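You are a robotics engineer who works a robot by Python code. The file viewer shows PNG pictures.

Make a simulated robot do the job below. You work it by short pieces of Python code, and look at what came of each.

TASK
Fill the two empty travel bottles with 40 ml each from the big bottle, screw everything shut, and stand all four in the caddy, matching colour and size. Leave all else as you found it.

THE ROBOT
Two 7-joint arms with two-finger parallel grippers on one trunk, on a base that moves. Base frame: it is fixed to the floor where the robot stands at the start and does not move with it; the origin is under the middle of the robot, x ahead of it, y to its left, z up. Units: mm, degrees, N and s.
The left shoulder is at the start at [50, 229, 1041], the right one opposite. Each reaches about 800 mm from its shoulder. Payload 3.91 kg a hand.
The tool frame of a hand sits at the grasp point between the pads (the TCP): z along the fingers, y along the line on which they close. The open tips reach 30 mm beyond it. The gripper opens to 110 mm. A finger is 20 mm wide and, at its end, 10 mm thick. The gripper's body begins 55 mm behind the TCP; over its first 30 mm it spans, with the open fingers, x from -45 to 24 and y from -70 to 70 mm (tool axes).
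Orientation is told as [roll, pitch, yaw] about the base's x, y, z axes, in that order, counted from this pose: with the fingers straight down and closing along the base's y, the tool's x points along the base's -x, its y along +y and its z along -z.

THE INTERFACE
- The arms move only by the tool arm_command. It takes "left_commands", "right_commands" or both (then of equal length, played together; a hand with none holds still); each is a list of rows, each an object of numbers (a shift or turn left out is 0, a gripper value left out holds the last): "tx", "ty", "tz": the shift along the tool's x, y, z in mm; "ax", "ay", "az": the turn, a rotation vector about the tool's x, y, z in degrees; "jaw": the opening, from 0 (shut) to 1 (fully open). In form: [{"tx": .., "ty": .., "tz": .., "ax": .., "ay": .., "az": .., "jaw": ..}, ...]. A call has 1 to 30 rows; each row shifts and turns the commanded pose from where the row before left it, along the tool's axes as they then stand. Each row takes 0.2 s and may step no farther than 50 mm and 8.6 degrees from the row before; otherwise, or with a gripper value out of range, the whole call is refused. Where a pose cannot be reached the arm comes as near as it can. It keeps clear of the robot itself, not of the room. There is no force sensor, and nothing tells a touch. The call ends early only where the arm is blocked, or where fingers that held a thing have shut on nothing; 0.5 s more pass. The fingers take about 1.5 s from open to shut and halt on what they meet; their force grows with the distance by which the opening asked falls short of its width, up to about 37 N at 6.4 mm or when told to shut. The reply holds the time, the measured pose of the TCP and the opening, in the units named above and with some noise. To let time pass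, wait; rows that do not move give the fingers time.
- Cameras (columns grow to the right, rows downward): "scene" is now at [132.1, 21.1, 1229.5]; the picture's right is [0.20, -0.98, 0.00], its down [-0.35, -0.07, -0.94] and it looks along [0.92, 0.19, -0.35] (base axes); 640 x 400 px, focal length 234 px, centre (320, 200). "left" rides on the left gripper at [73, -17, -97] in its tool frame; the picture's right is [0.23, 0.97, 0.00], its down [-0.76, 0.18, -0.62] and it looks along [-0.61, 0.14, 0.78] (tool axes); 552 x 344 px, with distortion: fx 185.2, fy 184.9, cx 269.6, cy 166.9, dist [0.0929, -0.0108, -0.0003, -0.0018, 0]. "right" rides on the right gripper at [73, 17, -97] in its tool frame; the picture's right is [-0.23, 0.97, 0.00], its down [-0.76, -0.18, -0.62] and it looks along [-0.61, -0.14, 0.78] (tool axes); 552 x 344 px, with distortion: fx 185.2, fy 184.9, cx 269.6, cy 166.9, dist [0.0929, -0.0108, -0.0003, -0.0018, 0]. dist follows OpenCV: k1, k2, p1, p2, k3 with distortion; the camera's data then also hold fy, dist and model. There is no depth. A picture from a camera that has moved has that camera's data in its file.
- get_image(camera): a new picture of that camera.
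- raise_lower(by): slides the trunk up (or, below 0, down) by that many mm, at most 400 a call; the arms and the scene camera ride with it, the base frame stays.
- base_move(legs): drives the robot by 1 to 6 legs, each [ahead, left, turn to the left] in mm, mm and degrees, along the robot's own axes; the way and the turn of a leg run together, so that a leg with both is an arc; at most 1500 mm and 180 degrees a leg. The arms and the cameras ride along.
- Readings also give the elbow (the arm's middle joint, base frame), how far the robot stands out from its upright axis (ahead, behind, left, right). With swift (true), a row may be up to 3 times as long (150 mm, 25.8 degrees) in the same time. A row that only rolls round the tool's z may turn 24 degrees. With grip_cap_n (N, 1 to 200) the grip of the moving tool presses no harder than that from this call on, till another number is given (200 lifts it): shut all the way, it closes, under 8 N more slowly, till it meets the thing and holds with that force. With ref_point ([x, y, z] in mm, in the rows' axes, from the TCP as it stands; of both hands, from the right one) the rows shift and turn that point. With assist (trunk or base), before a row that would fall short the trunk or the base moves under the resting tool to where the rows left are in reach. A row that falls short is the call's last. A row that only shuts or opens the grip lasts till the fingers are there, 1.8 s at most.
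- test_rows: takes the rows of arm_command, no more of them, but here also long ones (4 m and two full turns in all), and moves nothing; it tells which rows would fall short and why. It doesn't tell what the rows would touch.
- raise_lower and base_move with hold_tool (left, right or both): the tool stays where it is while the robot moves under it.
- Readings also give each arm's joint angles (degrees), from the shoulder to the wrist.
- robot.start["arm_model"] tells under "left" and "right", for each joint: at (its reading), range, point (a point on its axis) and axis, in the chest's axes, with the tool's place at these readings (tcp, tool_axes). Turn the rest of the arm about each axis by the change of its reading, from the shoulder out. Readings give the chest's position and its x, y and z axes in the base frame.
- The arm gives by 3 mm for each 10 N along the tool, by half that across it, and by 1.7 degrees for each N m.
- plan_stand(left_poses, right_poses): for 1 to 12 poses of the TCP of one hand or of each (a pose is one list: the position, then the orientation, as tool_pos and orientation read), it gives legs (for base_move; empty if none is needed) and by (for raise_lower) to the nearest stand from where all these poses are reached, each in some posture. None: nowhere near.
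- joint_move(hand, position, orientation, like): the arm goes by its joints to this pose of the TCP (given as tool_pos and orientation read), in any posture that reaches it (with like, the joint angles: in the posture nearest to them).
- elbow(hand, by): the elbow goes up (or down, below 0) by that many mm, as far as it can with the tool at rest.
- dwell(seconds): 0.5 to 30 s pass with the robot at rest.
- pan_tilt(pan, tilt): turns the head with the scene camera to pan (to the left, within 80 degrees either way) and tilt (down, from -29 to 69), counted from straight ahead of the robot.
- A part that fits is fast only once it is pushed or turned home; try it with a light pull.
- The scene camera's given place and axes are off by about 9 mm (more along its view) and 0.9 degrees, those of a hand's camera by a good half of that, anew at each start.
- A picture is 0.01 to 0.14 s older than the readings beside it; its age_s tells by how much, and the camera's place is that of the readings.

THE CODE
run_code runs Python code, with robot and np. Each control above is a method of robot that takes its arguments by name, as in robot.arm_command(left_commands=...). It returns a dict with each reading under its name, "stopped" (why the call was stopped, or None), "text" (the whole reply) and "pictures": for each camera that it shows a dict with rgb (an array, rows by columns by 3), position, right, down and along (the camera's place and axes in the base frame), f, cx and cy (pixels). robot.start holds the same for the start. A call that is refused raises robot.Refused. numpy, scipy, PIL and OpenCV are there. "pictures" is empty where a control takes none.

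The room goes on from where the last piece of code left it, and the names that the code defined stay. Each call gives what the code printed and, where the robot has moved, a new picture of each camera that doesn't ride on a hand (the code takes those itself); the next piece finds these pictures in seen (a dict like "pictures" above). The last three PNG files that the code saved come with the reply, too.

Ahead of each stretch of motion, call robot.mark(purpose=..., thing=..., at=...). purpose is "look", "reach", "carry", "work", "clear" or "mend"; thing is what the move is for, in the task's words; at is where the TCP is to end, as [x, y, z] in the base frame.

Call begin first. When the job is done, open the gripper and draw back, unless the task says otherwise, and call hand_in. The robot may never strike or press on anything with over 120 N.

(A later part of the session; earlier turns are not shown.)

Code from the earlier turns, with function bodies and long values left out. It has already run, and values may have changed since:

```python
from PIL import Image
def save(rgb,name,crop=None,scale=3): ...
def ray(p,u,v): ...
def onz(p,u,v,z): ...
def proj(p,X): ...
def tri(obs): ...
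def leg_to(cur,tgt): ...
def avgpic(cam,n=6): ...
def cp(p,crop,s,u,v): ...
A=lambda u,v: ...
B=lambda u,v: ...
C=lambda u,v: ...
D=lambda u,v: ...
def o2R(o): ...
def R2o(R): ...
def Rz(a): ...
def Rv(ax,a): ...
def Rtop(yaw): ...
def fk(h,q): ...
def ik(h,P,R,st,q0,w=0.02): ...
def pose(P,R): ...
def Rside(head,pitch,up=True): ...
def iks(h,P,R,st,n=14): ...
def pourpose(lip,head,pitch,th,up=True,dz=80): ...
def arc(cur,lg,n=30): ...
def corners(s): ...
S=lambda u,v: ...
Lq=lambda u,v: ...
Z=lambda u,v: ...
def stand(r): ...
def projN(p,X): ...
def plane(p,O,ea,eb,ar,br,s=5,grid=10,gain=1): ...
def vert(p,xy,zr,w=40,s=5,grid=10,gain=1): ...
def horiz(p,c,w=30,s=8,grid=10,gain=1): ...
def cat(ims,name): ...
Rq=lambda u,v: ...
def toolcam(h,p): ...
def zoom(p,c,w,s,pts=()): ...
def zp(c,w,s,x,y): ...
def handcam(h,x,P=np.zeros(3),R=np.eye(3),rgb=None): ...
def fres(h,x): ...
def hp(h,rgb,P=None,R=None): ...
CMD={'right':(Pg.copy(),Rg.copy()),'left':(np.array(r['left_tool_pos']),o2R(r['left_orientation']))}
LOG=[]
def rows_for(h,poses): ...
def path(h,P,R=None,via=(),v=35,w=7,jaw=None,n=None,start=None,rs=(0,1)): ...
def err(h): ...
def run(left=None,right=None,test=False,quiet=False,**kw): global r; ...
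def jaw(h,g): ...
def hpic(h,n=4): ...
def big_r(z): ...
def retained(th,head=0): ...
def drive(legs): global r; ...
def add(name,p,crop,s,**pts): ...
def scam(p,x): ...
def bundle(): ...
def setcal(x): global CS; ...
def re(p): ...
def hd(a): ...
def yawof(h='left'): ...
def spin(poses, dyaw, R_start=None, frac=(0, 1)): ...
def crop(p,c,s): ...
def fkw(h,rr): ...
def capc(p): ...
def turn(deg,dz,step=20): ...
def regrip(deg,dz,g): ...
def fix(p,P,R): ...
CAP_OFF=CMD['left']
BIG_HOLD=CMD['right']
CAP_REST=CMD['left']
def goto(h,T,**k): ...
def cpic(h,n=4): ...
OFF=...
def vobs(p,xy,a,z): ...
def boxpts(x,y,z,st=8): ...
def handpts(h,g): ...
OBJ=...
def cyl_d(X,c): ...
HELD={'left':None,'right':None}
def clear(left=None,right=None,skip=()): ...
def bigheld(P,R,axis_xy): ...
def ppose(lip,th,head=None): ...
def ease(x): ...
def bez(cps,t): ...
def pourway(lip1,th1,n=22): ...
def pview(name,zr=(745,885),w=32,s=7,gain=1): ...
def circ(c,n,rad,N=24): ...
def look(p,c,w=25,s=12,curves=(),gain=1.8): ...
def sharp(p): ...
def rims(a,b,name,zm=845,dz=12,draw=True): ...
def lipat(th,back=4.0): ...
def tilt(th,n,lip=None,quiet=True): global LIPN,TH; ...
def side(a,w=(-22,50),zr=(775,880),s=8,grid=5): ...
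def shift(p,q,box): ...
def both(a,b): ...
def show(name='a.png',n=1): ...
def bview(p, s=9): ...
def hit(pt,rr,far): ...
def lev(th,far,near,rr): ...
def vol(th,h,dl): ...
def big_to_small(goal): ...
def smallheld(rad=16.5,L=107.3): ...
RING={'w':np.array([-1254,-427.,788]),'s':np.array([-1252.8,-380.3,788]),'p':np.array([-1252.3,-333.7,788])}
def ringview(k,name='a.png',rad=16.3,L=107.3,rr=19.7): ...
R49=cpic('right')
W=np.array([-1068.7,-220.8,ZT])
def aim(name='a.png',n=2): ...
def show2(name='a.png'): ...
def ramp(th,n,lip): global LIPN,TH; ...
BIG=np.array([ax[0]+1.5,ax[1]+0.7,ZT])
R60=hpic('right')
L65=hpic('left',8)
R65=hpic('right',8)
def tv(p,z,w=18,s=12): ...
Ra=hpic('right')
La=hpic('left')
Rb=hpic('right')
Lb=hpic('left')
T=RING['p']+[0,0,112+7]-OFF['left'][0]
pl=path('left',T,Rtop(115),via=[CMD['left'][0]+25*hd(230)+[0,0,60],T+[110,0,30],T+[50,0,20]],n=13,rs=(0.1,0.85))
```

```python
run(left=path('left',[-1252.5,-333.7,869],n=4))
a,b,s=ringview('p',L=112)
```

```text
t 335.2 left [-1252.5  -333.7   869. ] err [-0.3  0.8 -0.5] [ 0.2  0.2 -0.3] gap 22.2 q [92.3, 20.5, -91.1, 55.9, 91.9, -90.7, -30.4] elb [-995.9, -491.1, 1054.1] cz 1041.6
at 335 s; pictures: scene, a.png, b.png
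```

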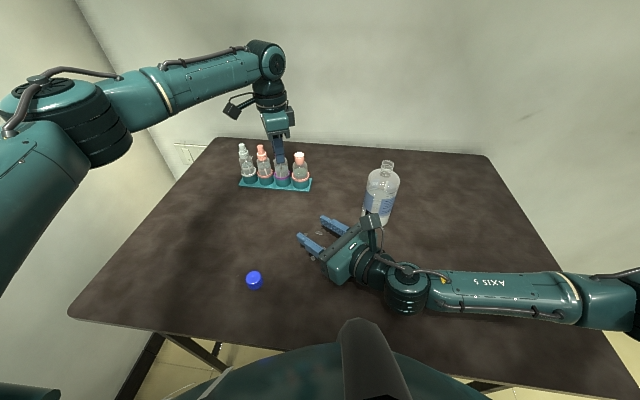

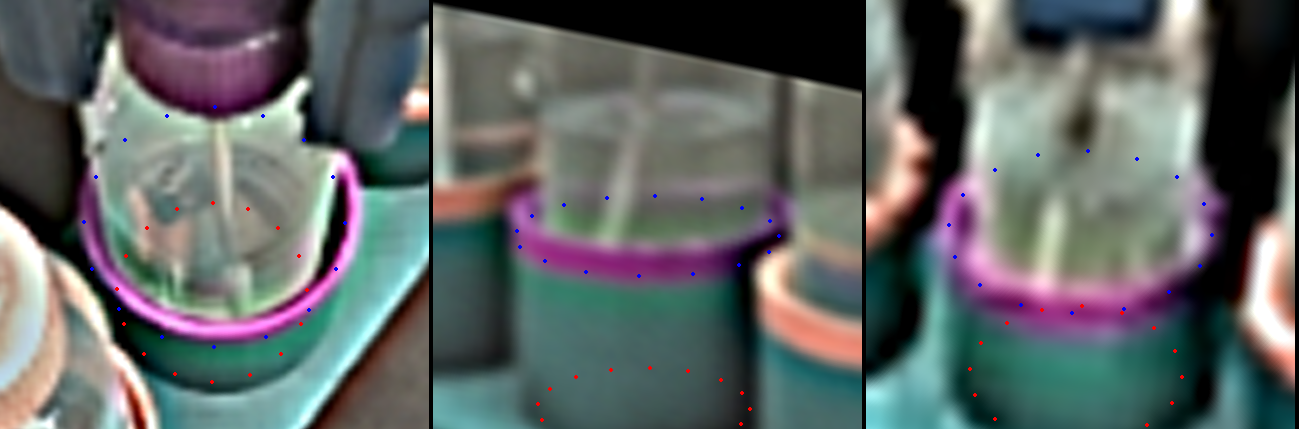

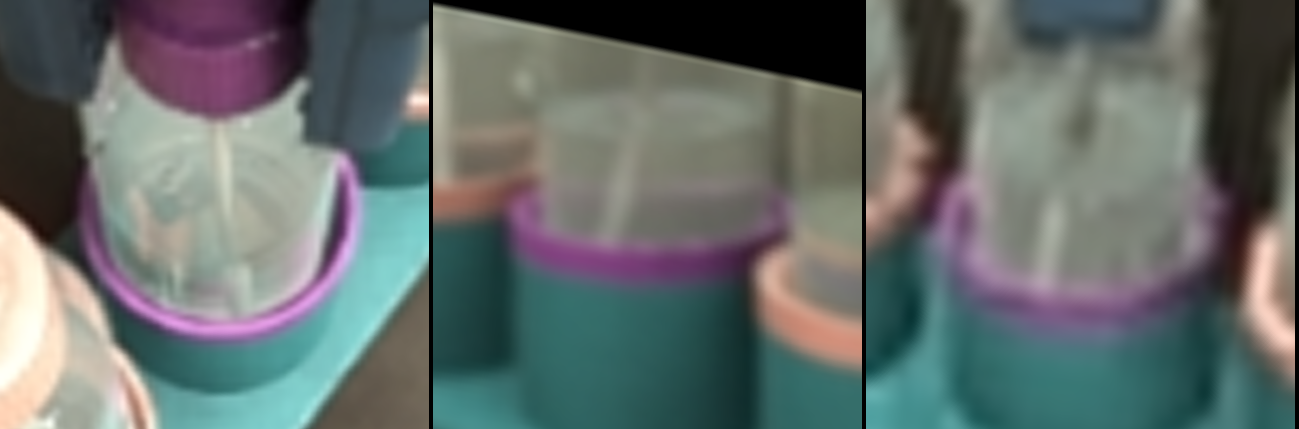

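```python
HELD['left']=None
OBJ['purpleC']=[(-1252.5,-333.3,16.5,754,834),(-1252.5,-333.3,11.5,834,871)]
print(BIG,BIG_HOLD,CAP_REST,CAP_OFF)
P,R=CMD['left']
up=[(P+[0,0,d],R,38) for d in (8,25,48)]
pl=up+path('left',[-965,-325,835],Rtop(190),via=[P+[0,0,90],[-965,-325,960]],start=(up[-1][0],R),jaw=44,v=42)
Rb=Rside(213,20)
Pb=np.array([BIG[0],BIG[1],841.5])-7*hd(213)
pre=Pb-80*Rb[:,2]
Pr=CMD['right'][0]
pr=path('right',pre,Rb,via=[Pr-70*hd(230)+[0,0,30],pre-50*Rb[:,2]],jaw=90,n=12)
print(len(pl),len(pr),pre,Pb)
clear(pl,pr,skip=('purpleC',))
print(run(left=pl,right=pr,test=True))
print(robot.start['arm_model']['left'])
```

```text
[-1148.8   -90.    754. ] (array([-1144.1,   -86.2,   840.5]), array([[-0.3, -0.5, -0.8],
       [-0.2,  0.8, -0.5],
       [ 0.9,  0. , -0.3]])) (array([-965., -325.,  786.]), array([[ 1. ,  0.2,  0. ],
       [ 0.2, -1. ,  0. ],
       [ 0. ,  0. , -1. ]])) (array([-1149.7,   -91.3,   937.9]), array([[ 0.8,  0.6,  0. ],
       [ 0.6, -0.8,  0. ],
       [ 0. ,  0. , -1. ]]))
18 12 [-1079.9   -45.3   868.9] [-1142.9   -86.2   841.5]
{('l', 'flip'): (20.4, 0), ('l', 'cap'): (30.1, 17), ('l', 'salmonC'): (17.3, 0), ('r', 'big'): (16.9, 6), ('r', 'table'): (13.8, 0)}
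every row is in reach
{'at': [95.36, 39.56, -65.79, 105.81, 102.48, -115.17, 69.98], 'range': [[-66.0, 170.0], [-23.0, 147.0], [-147.0, 147.0], [2.0, 144.0], [-164.0, 164.0], [-115.0, 115.0], [-172.0, 172.0]], 'point': [[50.0, 164.6, 0.0], [50.0, 229.0, 0.0], [121.4, 288.2, 6.7], [298.7, 412.4, 31.6], [346.3, 339.2, 76.3], [409.6, 165.8, 163.1], [409.6, 165.8, 108.1]], 'axis': [[0.0, -1.0, 0.0], [-0.0934, 0.0, 0.9956], [-0.7676, -0.6369, -0.072], [0.3452, -0.3161, -0.8837], [-0.3106, 0.85, -0.4254], [-0.9393, -0.343, 0.0003], [0.0003, 0.0002, 1.0]], 'slides': [False, False, False, False, False, False, False], 'tcp': [409.6, 165.7, -26.9], 'tool_axes': [[-1.0, -0.0007, 0.0003], [-0.0007, 1.0, -0.0002], [-0.0003, -0.0002, -1.0]]}
at 335 s; pictures: scene
```

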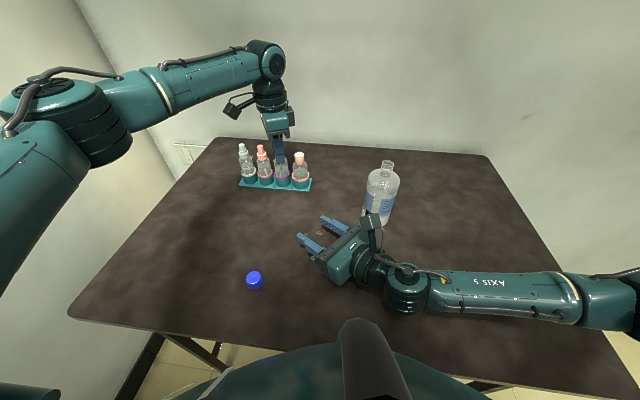

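```python
pr=path('right',pre,Rb,via=[Pr-90*hd(230)+[0,0,35],pre-60*Rb[:,2]],jaw=90,n=14)
pr=[(Pr,CMD['right'][1],None)]*2+pr
clear(pl,pr,skip=('purpleC',))
robot.mark(purpose="clear",thing="purple travel bottle",at=list(map(float,up[-1][0])))
run(left=jaw('left',38))
robot.mark(purpose="reach",thing="big bottle's cap (left), big bottle (right)",at=[-965,-325,786])
run(left=pl,right=pr)
a=hpic('left',6);b=hpic('right',6);s=re(avgpic('scene'))
cap=np.array([-965,-325,754.])
cat([look(a,cap+[0,0,12],35,7,[circ(cap+[0,0,20],[0,0,1],14,16),circ(cap,[0,0,1],14,16)],1),look(s,cap+[0,0,12],35,7,[circ(cap+[0,0,20],[0,0,1],14,16),circ(cap,[0,0,1],14,16)],1)],'a.png')
save(b['rgb'],'b.png',None,2)
cat([look(s,[-1252,-355,815],110,4,(),1)],'c.png')
```

```text
{('l', 'flip'): (20.4, 0), ('l', 'cap'): (30.1, 17), ('l', 'salmonC'): (17.3, 0), ('r', 'big'): (25.3, 9), ('r', 'table'): (11.8, 1)}
t 335.9 left [-1252.5  -333.7   869. ] err [0.2 0.5 0. ] [ 0.2  0.2 -0.3] gap 38.2 q [92.2, 20.5, -91.1, 55.9, 91.8, -90.7, -30.3] elb [-992.3, -489.9, 1052.1] cz 1041.6
t 339.9 left [-965. -325.  835.] err [ 0.2  1.5 -0.7] [ 0.  -0.1 -0.3] gap 44.3 q [91.1, 48.9, -95.4, 133.5, 87.5, -86.3, 93.9] elb [-916.6, -619.2, 1048.6] cz 1042.8
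t 339.9 right [-1079.9   -45.3   868.9] err [ 1.8  2.6 -1.8] [ 0.2 -0.1  0.3] gap 90.4 q [68.8, 66.3, -94.9, 138.6, -4.1, -41.8, -99.0] elb [-834.8, 336.6, 987.1] cz 1042.8
at 340 s; pictures: scene, a.png, b.png, c.png
```

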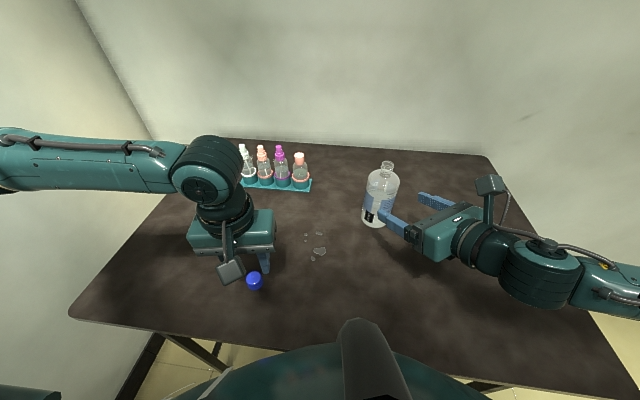

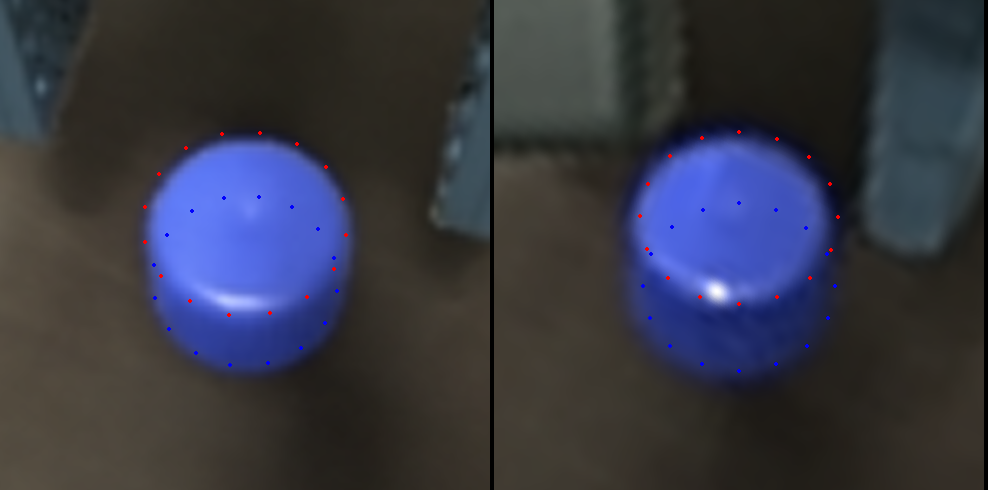

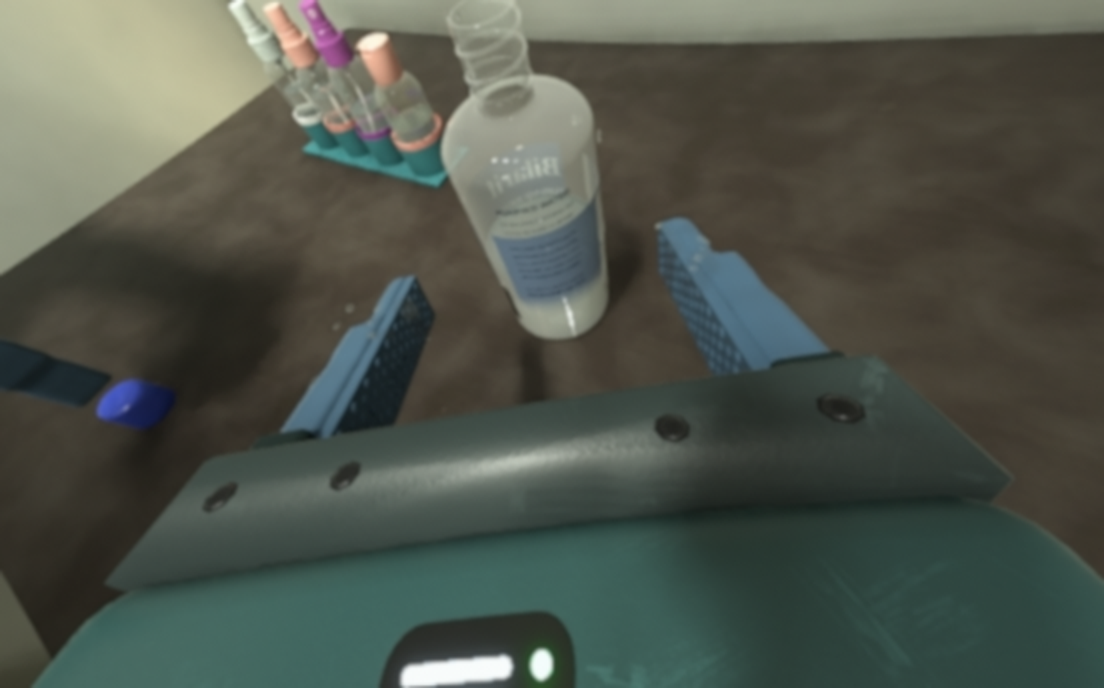

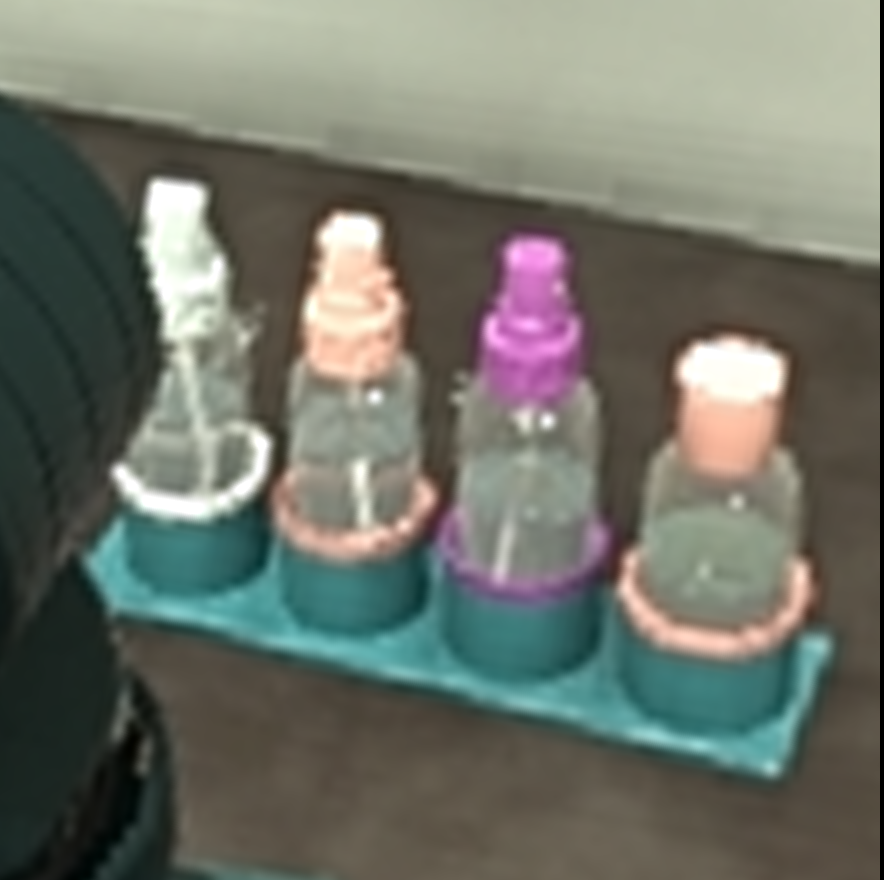

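```python
def bigcv(c):
    return [np.vstack([circ([c[0],c[1],z],[0,0,1],32,24) for z in (760,872)]),circ([c[0],c[1],916.5],[0,0,1],11.5,16)]
cat([look(p,[BIG[0],BIG[1],840],90,3.6,bigcv(BIG),1) for p in (b,s)],'a.png')
cat([look(p,[BIG[0],BIG[1],905],25,12,bigcv(BIG),1.3) for p in (b,s)],'b.png')
```

```text
at 340 s; pictures: a.png, b.png
```

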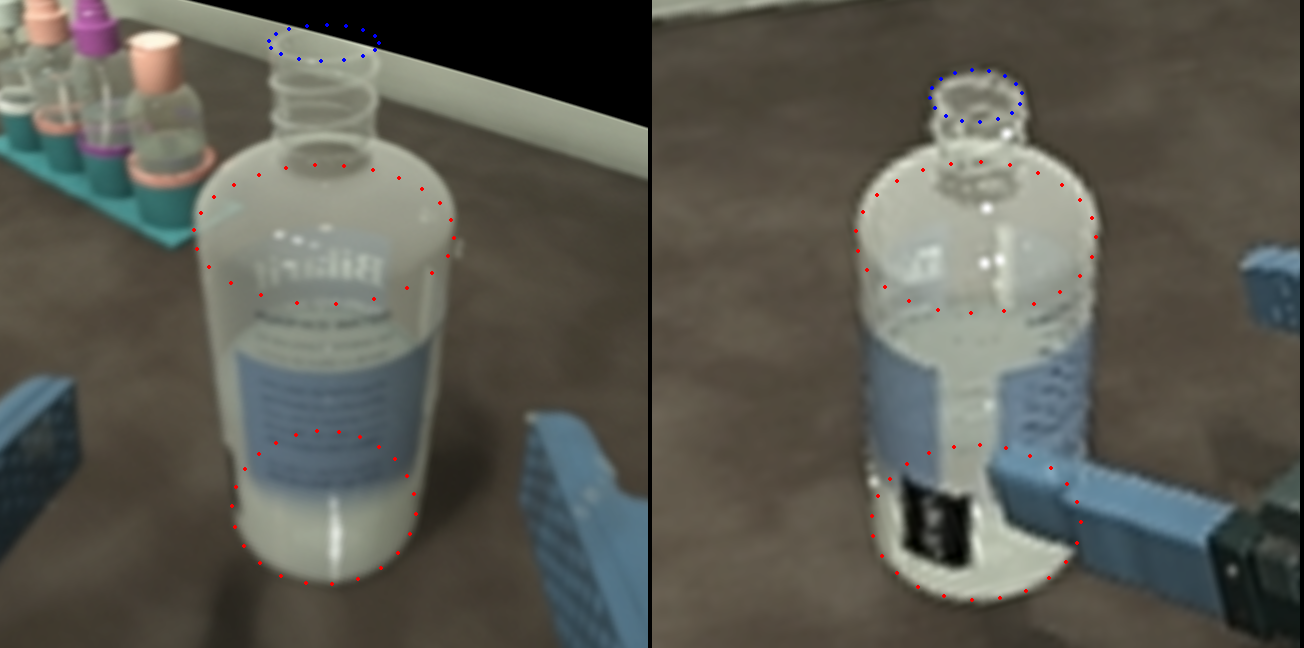

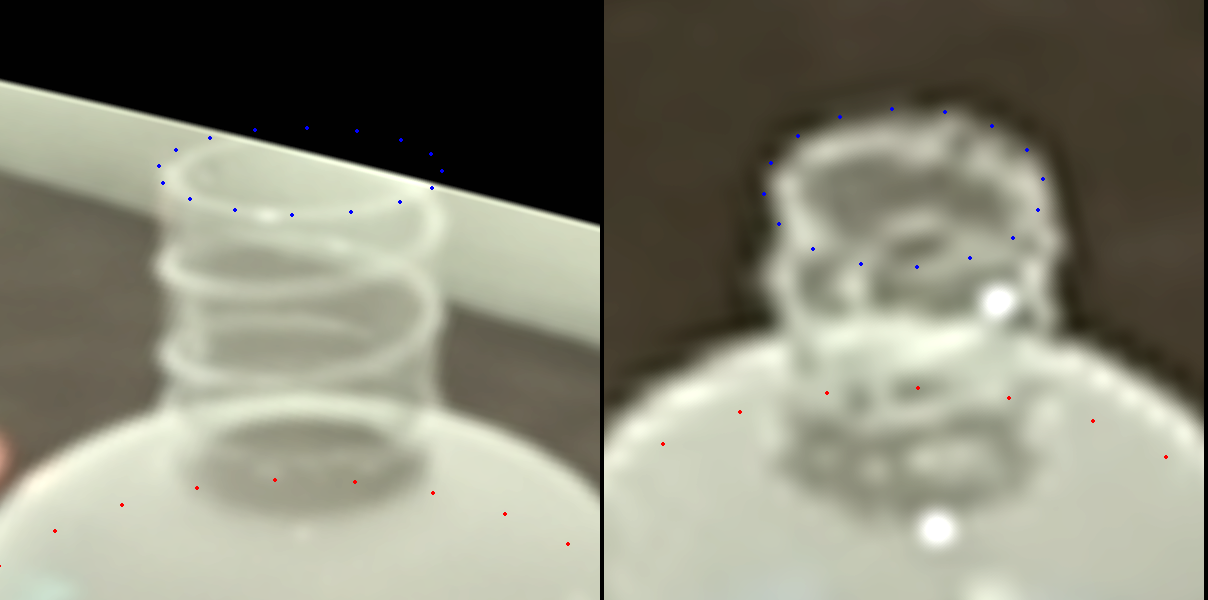

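```python
pl=path('left',[-965,-325.3,786],n=4)
pr=path('right',[-1144.2,-87.8,842],n=4)
run(left=pl,right=pr)
a=hpic('left',4);b=hpic('right',4)
cat([Image.fromarray(a['rgb'].astype(np.uint8)),Image.fromarray(b['rgb'].astype(np.uint8))],'a.png')
cat([look(a,cap+[0,0,12],35,7,[circ(cap+[0,0,20],[0,0,1],14,16),circ(cap,[0,0,1],14,16)],1),look(b,[BIG[0],BIG[1],840],70,3.5,bigcv(BIG),1)],'b.png')
```

```text
t 341.3 left [-965.  -325.3  786. ] err [-1.4 -0.2  0.8] [-0.1  0.1  0. ] gap 44.3 q [85.1, 48.6, -99.6, 131.8, 78.7, -82.4, 93.8] elb [-917.7, -620.8, 1025.4] cz 1042.5
t 341.3 right [-1144.2   -87.8   842. ] err [ 1.5  3.1 -3.2] [ 0.2 -0.1  0.3] gap 90.4 q [69.0, 51.8, -94.9, 122.9, -3.9, -40.5, -97.8] elb [-895.0, 289.5, 967.3] cz 1042.5
at 341 s; pictures: scene, a.png, b.png
```

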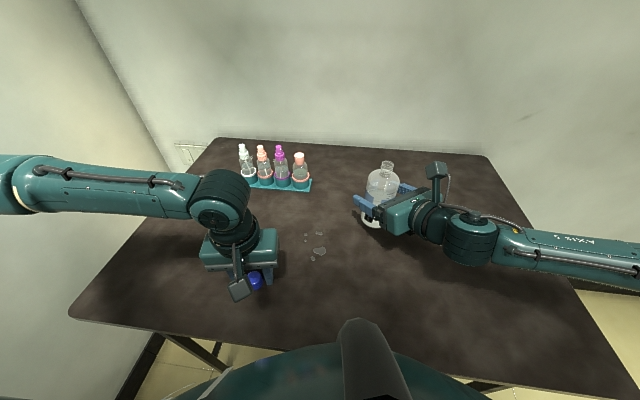

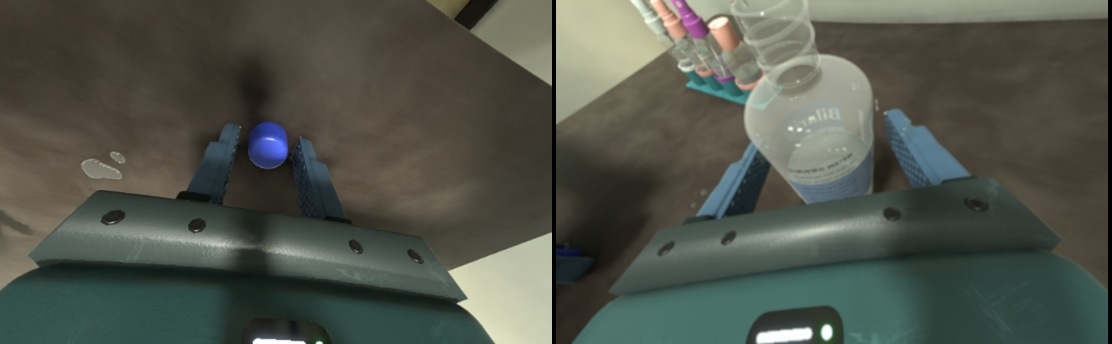

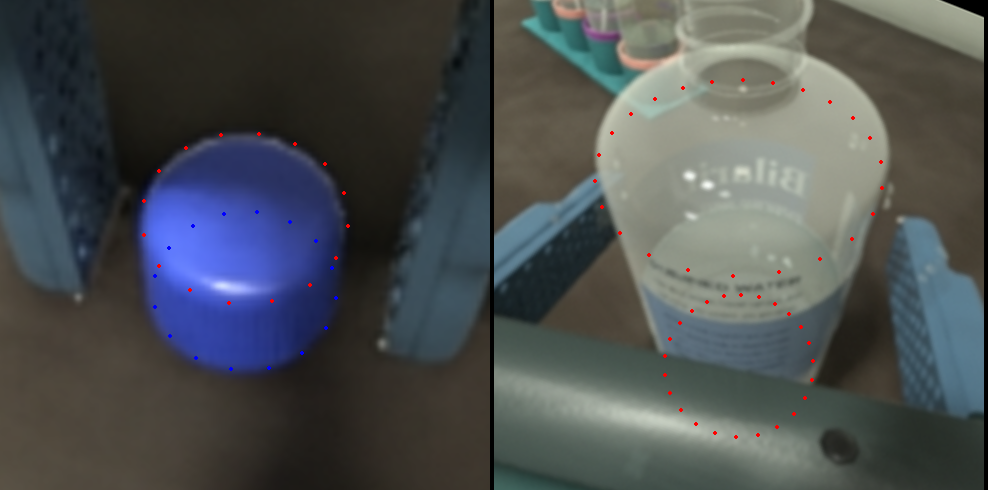

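```python
a=hpic('left',8)
def capcv(a,L=32,H=21,rad=14.2,dx=0,dy=0):
    z=a['R'][:,2];o=a['P']+a['R']@[dx,dy,0]
    return [circ(o+z*(L-H),z,rad-0.5,24),circ(o+z*L,z,rad,24)]
cat([look(sharp(a),a['P']+a['R']@[0,0,22],24,14,capcv(a),1.2),look(a,a['P']+a['R']@[0,0,22],24,14,(),1.5)],'a.png');print(a['P'])
for t,c,rd in LOG:
    if abs(c['left'][0][0]+1149)<6 and abs(c['left'][0][1]+90)<6 or (abs(c['left'][0][0]+965)<3 and c['left'][0][2]<800):
        print(t,c['left'][0],rd['left_tool_pos'],rd['left_orientation'],rd['left_finger_gap'],rd['left_joint angles'],'|',c['right'][0],rd['right_tool_pos'],rd['right_finger_gap'])
```

```text
[-966.4 -325.5  786.8]
57.6 [-1150.   -90.   965.] [-1151.0, -91.1, 965.6] [0.0, -0.1, -24.9] 49.5 [100.9, -6.9, -84.3, 55.0, 96.6, -99.9, -142.2] | [-1144.1   -86.2   837.5] [-1143.2, -87.3, 841.5] 63.1
58.8 [-1149.7   -91.3   931. ] [-1150.3, -92.5, 930.6] [0.0, -0.1, -24.9] 39.7 [97.2, -5.4, -85.5, 58.5, 94.3, -97.1, -140.8] | [-1144.1   -86.2   840.5] [-1143.6, -86.9, 841.6] 63.1
59.3 [-1149.7   -91.3   931. ] [-1149.8, -92.1, 930.8] [0.1, -0.1, -24.9] 27.3 [97.2, -5.4, -85.5, 58.6, 94.3, -97.0, -140.7] | [-1144.1   -86.2   840.5] [-1143.6, -87.0, 841.5] 63.1
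60.7 [-1149.7   -91.3   931.5] [-1149.5, -90.0, 930.7] [0.5, -0.1, 35.5] 27.7 [98.4, -5.2, -87.5, 59.0, 96.4, -95.4, -80.2] | [-1144.1   -86.2   840.5] [-1143.4, -87.2, 841.6] 63.1
63.8 [-1149.7   -91.3   935. ] [-1148.7, -91.5, 933.2] [-0.3, -0.3, -80.3] 27.7 [105.1, -5.7, -98.4, 58.7, 107.7, -89.7, 162.5] | [-1144.1   -86.2   840.5] [-1142.4, -84.9, 842.3] 63.1
67.7 [-1149.7   -91.3   933.7] [-1149.7, -92.4, 933.1] [0.0, -0.2, -40.6] 27.1 [97.8, -5.4, -85.9, 58.7, 95.0, -97.0, -156.4] | [-1144.1   -86.2   840.5] [-1142.8, -85.0, 842.2] 63.1
69.8 [-1149.7   -91.3   936.3] [-1150.6, -90.8, 935.5] [0.0, -0.3, 119.6] 27.1 [100.3, -5.3, -89.9, 58.5, 99.2, -94.3, 3.5] | [-1144.1   -86.2   840.5] [-1142.0, -87.7, 842.6] 63.1
71.3 [-1149.7   -91.3   937.9] [-1150.3, -93.8, 938.2] [-0.5, -0.2, -140.1] 27.1 [102.7, -4.8, -93.2, 59.5, 102.6, -92.4, 103.7] | [-1144.1   -86.2   840.5] [-1141.1, -87.2, 841.0] 63.1
72.2 [-1149.7   -91.3   965.9] [-1148.4, -90.9, 966.9] [-0.3, -0.1, -140.4] 27.1 [105.8, -6.0, -92.6, 56.7, 105.4, -94.8, 102.1] | [-1144.1   -86.2   840.5] [-1143.7, -86.5, 841.7] 63.1
75.9 [-965. -325.  786.] [-965.1, -323.4, 787.2] [0.2, 0.2, -170.0] 27.1 [88.7, 47.7, -103.4, 131.8, 79.8, -80.2, 94.7] | [-1023.9  -165.6   806. ] [-1024.5, -165.7, 807.8] 59.9
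76.7 [-965. -325.  786.] [-965.0, -323.8, 787.2] [0.1, 0.0, -170.4] 43.6 [88.8, 47.9, -103.4, 131.9, 79.7, -80.1, 94.2] | [-1023.9  -165.6   806. ] [-1024.5, -165.6, 807.8] 59.9
341.3 [-965.  -325.3  786. ] [-966.4, -325.5, 786.8] [0.1, -0.1, -170.0] 44.3 [85.1, 48.6, -99.6, 131.8, 78.7, -82.4, 93.8] | [-1144.2   -87.8   842. ] [-1142.7, -84.7, 838.8] 90.4
at 341 s; pictures: a.png
```

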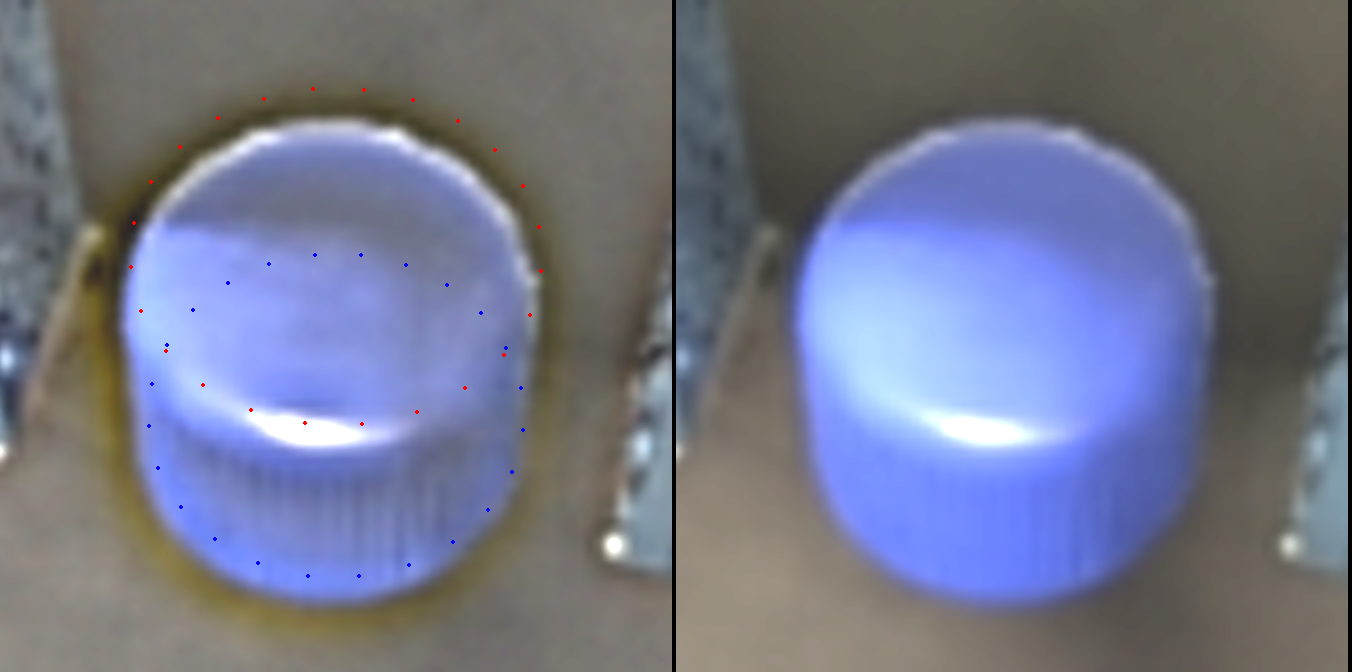

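```python
Pl=np.array([-963.8,-325.1,785.7]);Rl=CMD['left'][1]
Pr_,Rr_=CMD['right']
run(left=[(Pl,Rl,38),(Pl,Rl,0)],right=[(Pr_+[0,0,1.5],Rr_,80),(Pr_+[0,0,1.5],Rr_,0)],grip_cap_n=200)
a=hpic('left',8);b=hpic('right',6)
cat([look(sharp(a),a['P']+a['R']@[0,0,22],24,14,capcv(a),1.2),look(b,[BIG[0],BIG[1],880],48,7,bigcv(BIG),1)],'a.png');print(a['P'])
```

```text
t 342.4 left [-963.8 -325.1  785.7] err [ 0.1 -0.6  1.1] [-0.1  0.2  0. ] gap 27.4 q [85.0, 48.6, -99.6, 132.1, 78.5, -82.4, 94.2] elb [-914.7, -618.9, 1020.1] cz 1042.4
t 342.4 right [-1144.2   -87.8   843.5] err [ 2.9  1.  -3.5] [ 0.3 -0.1 -0.2] gap 62.8 q [69.0, 51.5, -94.8, 123.3, -3.8, -41.7, -97.7] elb [-899.0, 289.4, 963.4] cz 1042.4
[-963.7 -325.7  786.8]
at 342 s; pictures: scene, a.png
```

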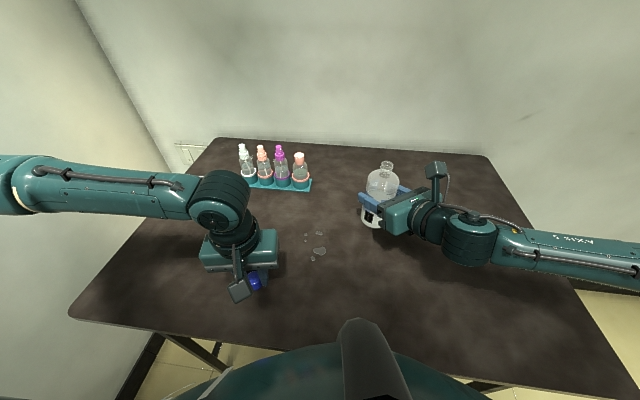

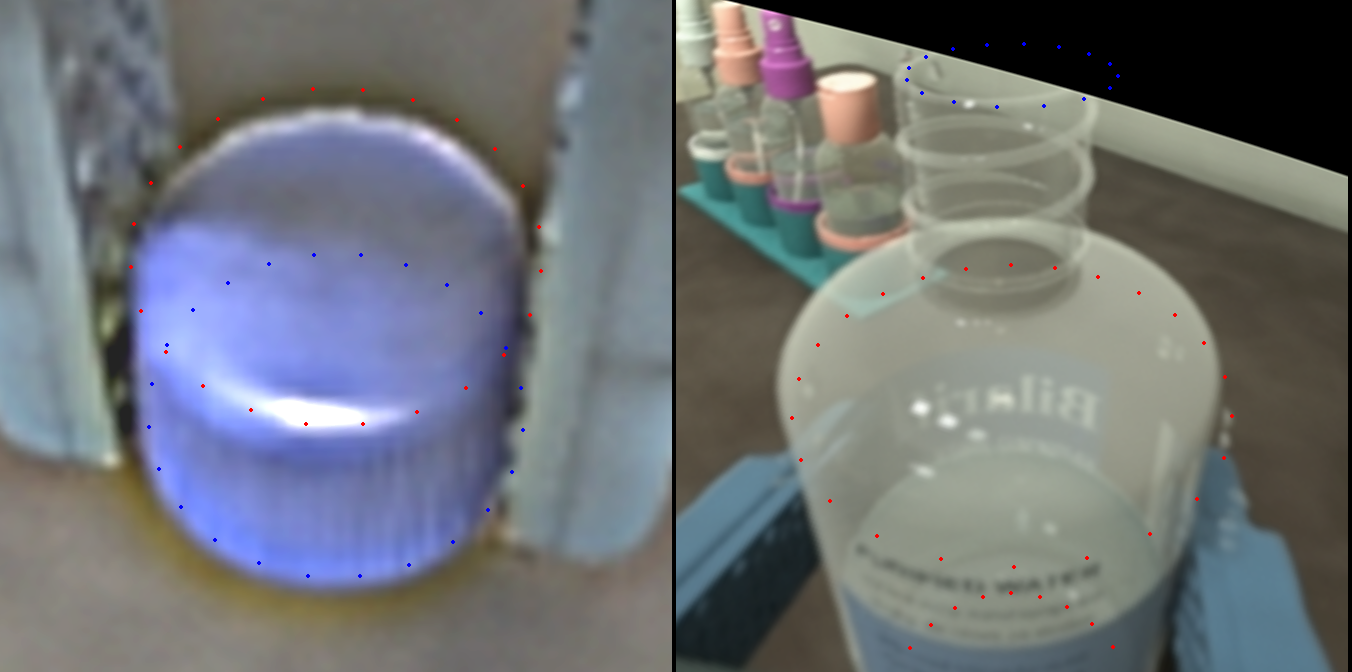

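```python
t_=np.linspace(0,2*np.pi,16,endpoint=False)
HELD['left']=np.array([[14.2*np.cos(t),14.2*np.sin(t),z] for t in t_ for z in (12,22,33)])
P,R=CMD['left']
pl=spin(path('left',[-1148.6,-91.0,954],via=[P+[0,0,110],[-1050,-215,1000],[-1148.6,-91,1010]],v=42),85,frac=(0.1,0.95))
print(len(pl));clear(pl,[],skip=('cap',));print(run(left=pl,test=True))
for p in pl[-6:]:print(p[0])
```

```text
14
{('l', 'big'): (4.2, 13), ('l', 'table'): (6.1, 0), 'hands': (29.3, 13)}
every row is in reach
[-1078.6  -179.3   974.7]
[-1099.8  -152.5   982.1]
[-1119.2  -128.1   983.9]
[-1135.2  -107.8   979.3]
[-1145.8   -94.5   967.8]
[-1148.6   -91.    954. ]
at 342 s; pictures: scene
```

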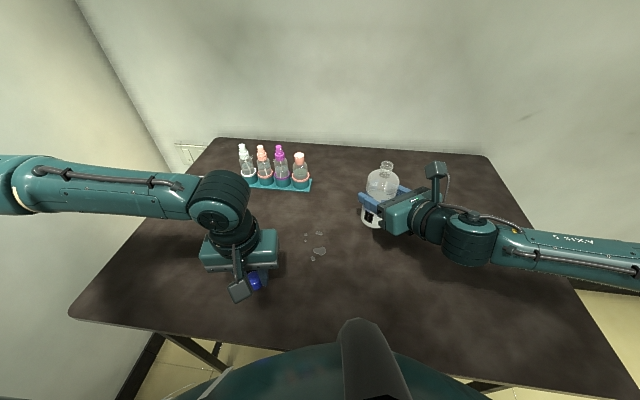

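```python
robot.mark(purpose="carry",thing="big bottle's cap",at=[-1148.6,-91.0,937])
run(left=pl)
def neckview():
    a=hpic('left',8);b=hpic('right',8);s=re(avgpic('scene',8))
    nk=np.array([-1148.3,-90.8,916.5])
    cv=[circ(a['P']+a['R']@[0.3,0,32.5],[0,0,1],14.2,24),circ(nk,[0,0,1],11.5,24)]
    cat([look(p,nk,30,7.3,cv,1.2) for p in (a,b,s)],'a.png')
    cat([look(sharp(p),nk,30,7.3,(),1.2) for p in (a,b,s)],'b.png')
    return a,b,s
a,b,s=neckview()
```

```text
Traceback (most recent call last):
  File "code123", line 2, in <module>
    run(left=pl)
    ~~~^^^^^^^^^
  File "code24", line 42, in run
    r=robot.arm_command(**{h+'_commands':rows_for(h,d[h][i:i+30]) for h in d},**kw)
Refused: row 6 steps farther than a row can; nothing moved
at 342 s; pictures: scene
```

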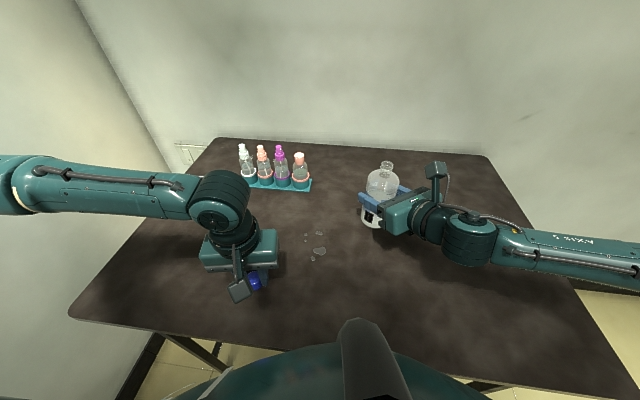

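```python
pl=spin(path('left',[-1148.6,-91.0,954],via=[P+[0,0,110],[-1050,-215,1000],[-1148.6,-91,1010]],n=17),85,frac=(0.06,0.97))
run(left=pl)
def neckview():
    a=hpic('left',8);b=hpic('right',8);s=re(avgpic('scene',8))
    nk=np.array([-1148.3,-90.8,916.5])
    cv=[circ(a['P']+a['R']@[0.3,0,32.5],[0,0,1],14.2,24),circ(nk,[0,0,1],11.5,24)]
    cat([look(p,nk,30,7.3,cv,1.2) for p in (a,b,s)],'a.png')
    cat([look(sharp(p),nk,30,7.3,(),1.2) for p in (a,b,s)],'b.png')
    return a,b,s
a,b,s=neckview()
```

```text
t 346.3 left [-1148.6   -91.    954. ] err [ 0.4 -1.4 -1.6] [ 0.  -0.2 -0.2] gap 27.4 q [103.7, -5.7, -92.1, 57.4, 103.6, -94.5, 157.9] elb [-995.7, -348.2, 1114.3] cz 1042.9
at 346 s; pictures: scene, a.png, b.png
```

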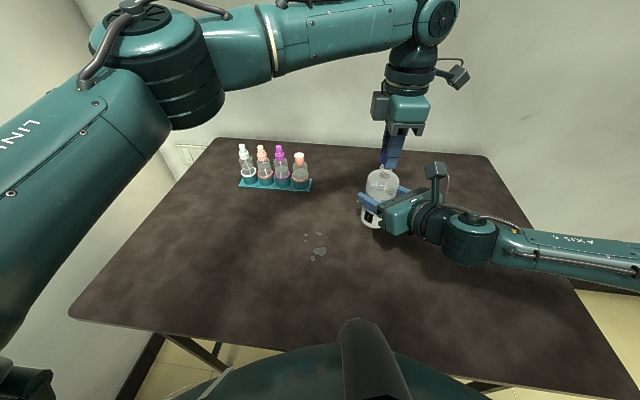

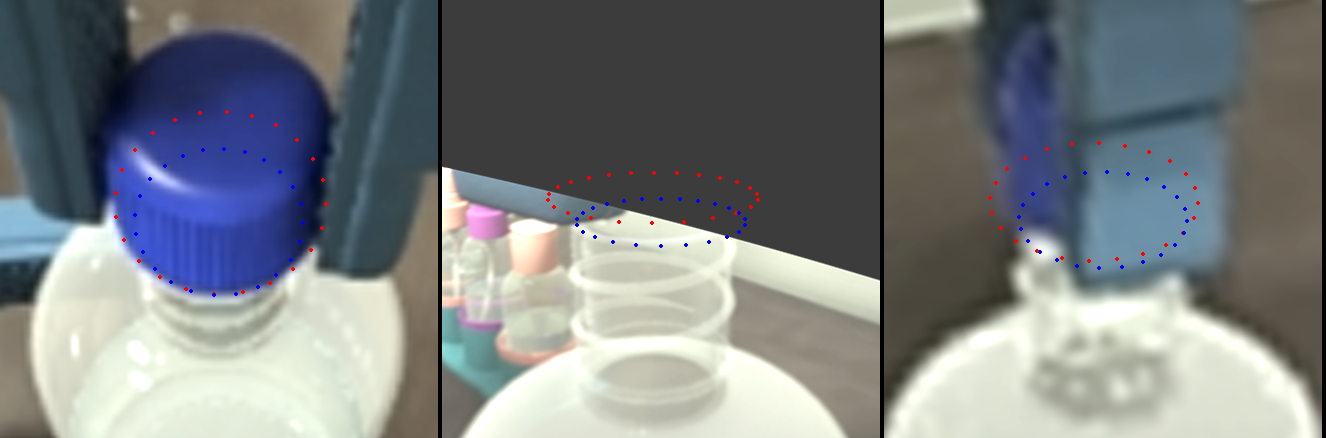

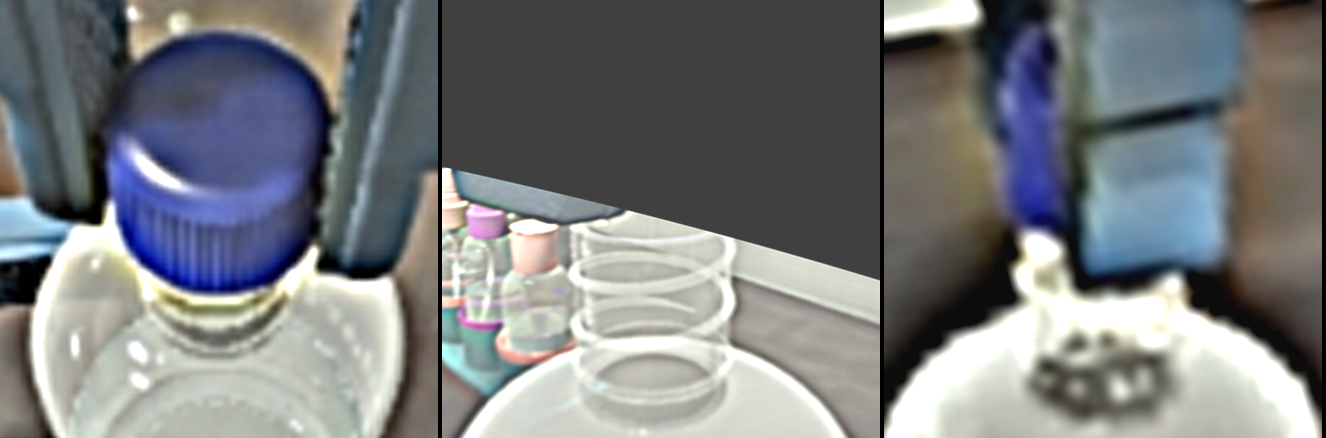

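```python
run(left=path('left',[-1148.8,-90.5,943],n=3))
print(err('right'))
a,b,s=neckview()
```

```text
t 347.0 left [-1148.8   -90.5   943. ] err [-0.1 -0.1  5. ] [-0.2 -0.1 -0.1] gap 27.4 q [103.2, -5.9, -92.3, 57.4, 103.1, -94.2, 158.0] elb [-994.9, -350.5, 1111.9] cz 1043.1
(array([ 3. ,  0.8, -3.5]), array([ 0.2, -0.1, -0.2]))
at 347 s; pictures: scene, a.png, b.png
```

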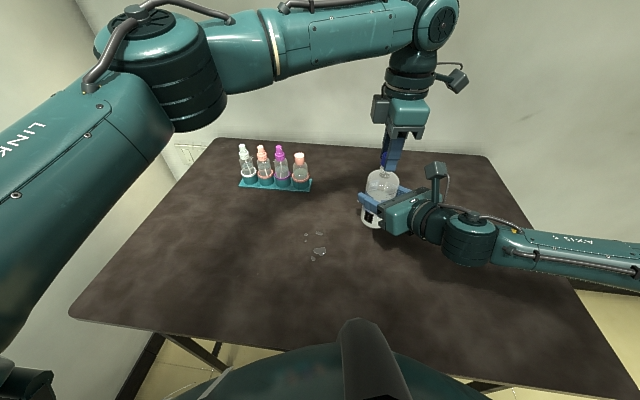

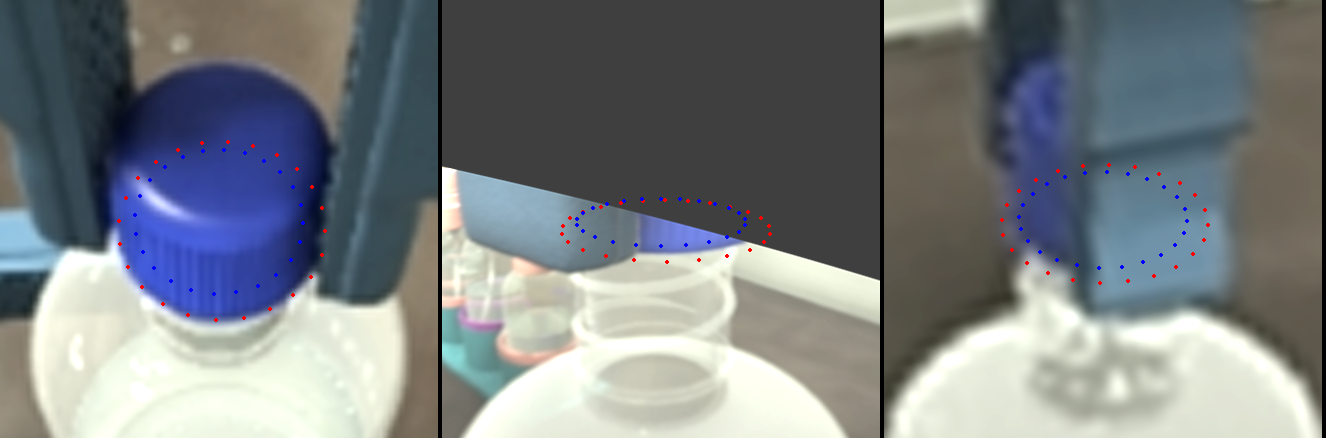

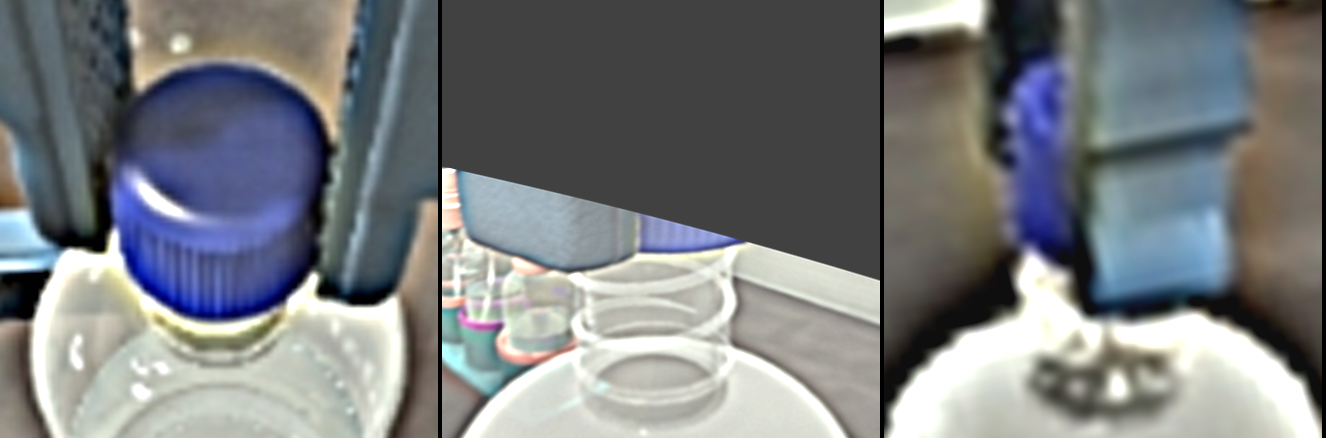

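```python
ax=a['P'][:2]
cv=[np.vstack([circ([ax[0],ax[1],z],[0,0,1],rd,32) for z,rd in ((894,11.5),(872,32))]),circ([ax[0],ax[1],916.5],[0,0,1],14.2,32)]
cat([look(p,[ax[0],ax[1],905],32,10.5,cv,1.0) for p in (a,b)],'a.png')
cat([look(sharp(p),[ax[0],ax[1],905],20,16,(),1.5) for p in (a,b)],'b.png');print(ax)
```

```text
[-1148.9   -90.6]
at 347 s; pictures: a.png, b.png
```

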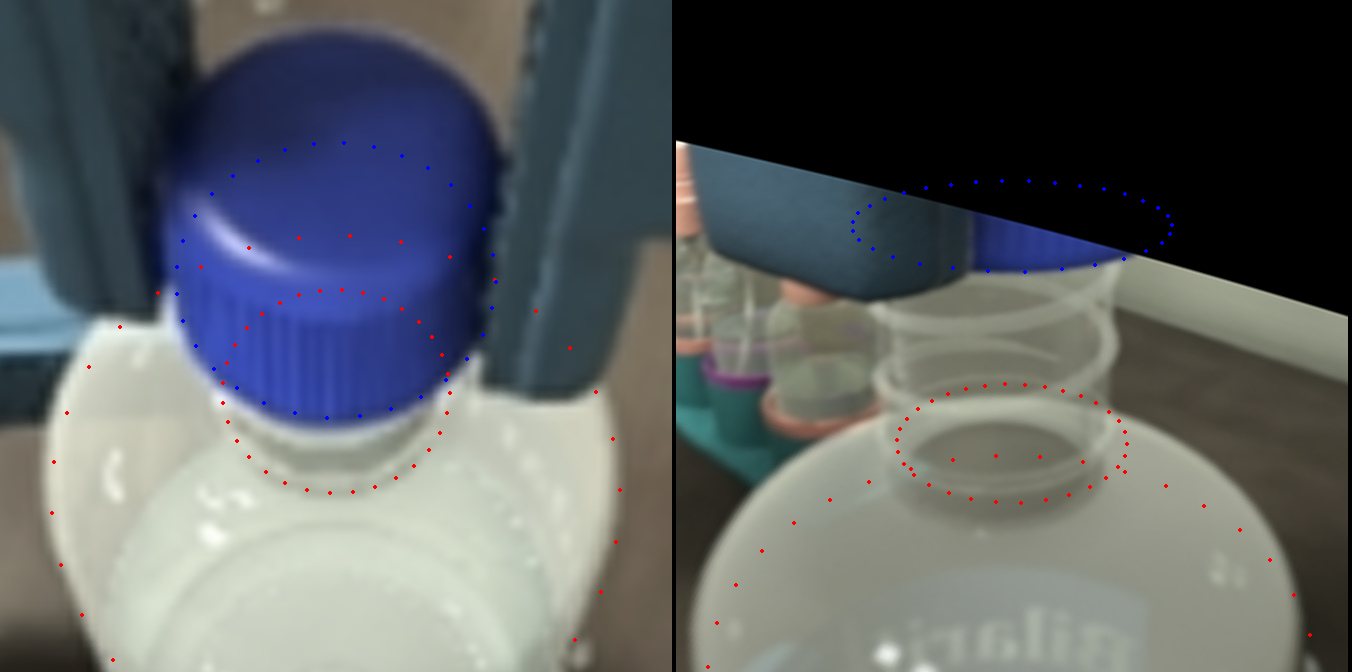

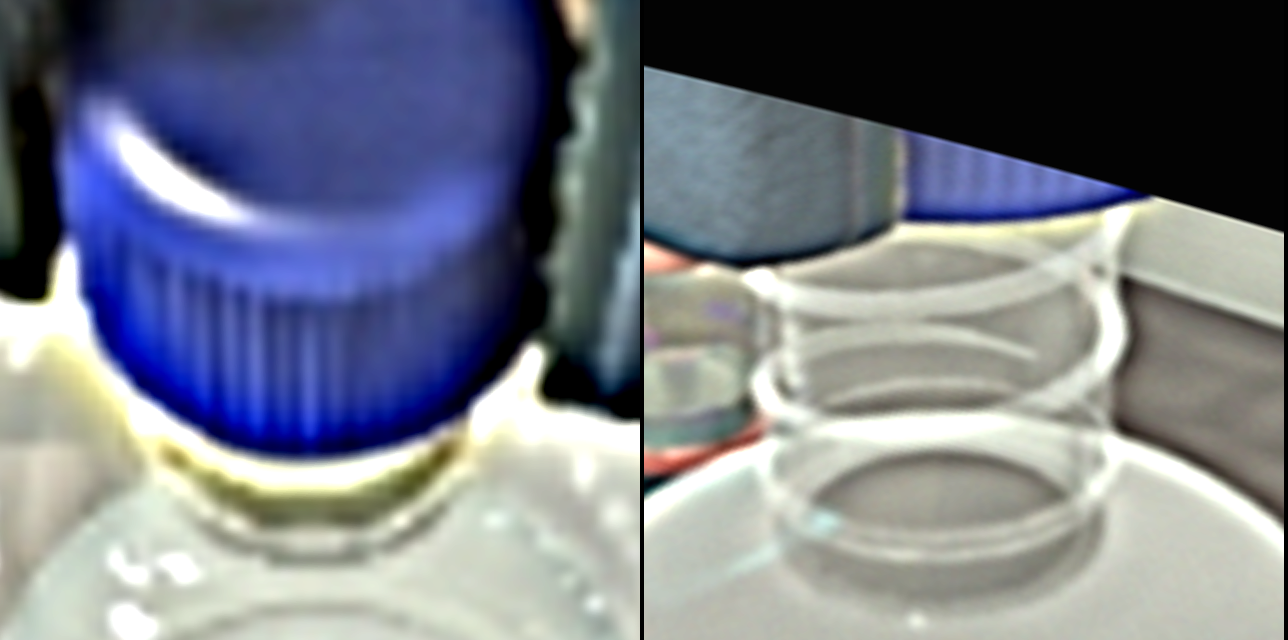

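```python
P,R=CMD['left']
run(left=[(np.array([-1148.6,-92.0,946.5]),R,None),(np.array([-1148.6,-92.8,946]),Rz(-4)@R,None),(np.array([-1148.6,-92.8,943]),Rz(-10)@R,None),(np.array([-1148.6,-92.6,941]),Rz(-16)@R,None)])
print(err('right'))
a,b,s=neckview()
```

```text
t 348.5 left [-1148.6   -92.6   941. ] err [ 0.1 -0.3  0.8] [-0.2 -0.1 -0.3] gap 27.4 q [101.9, -5.3, -91.2, 58.8, 101.3, -94.3, 142.7] elb [-998.2, -351.2, 1104.6] cz 1042.9
(array([ 3. ,  0.7, -3.5]), array([ 0.3, -0.1, -0.2]))
at 349 s; pictures: scene, a.png, b.png
```

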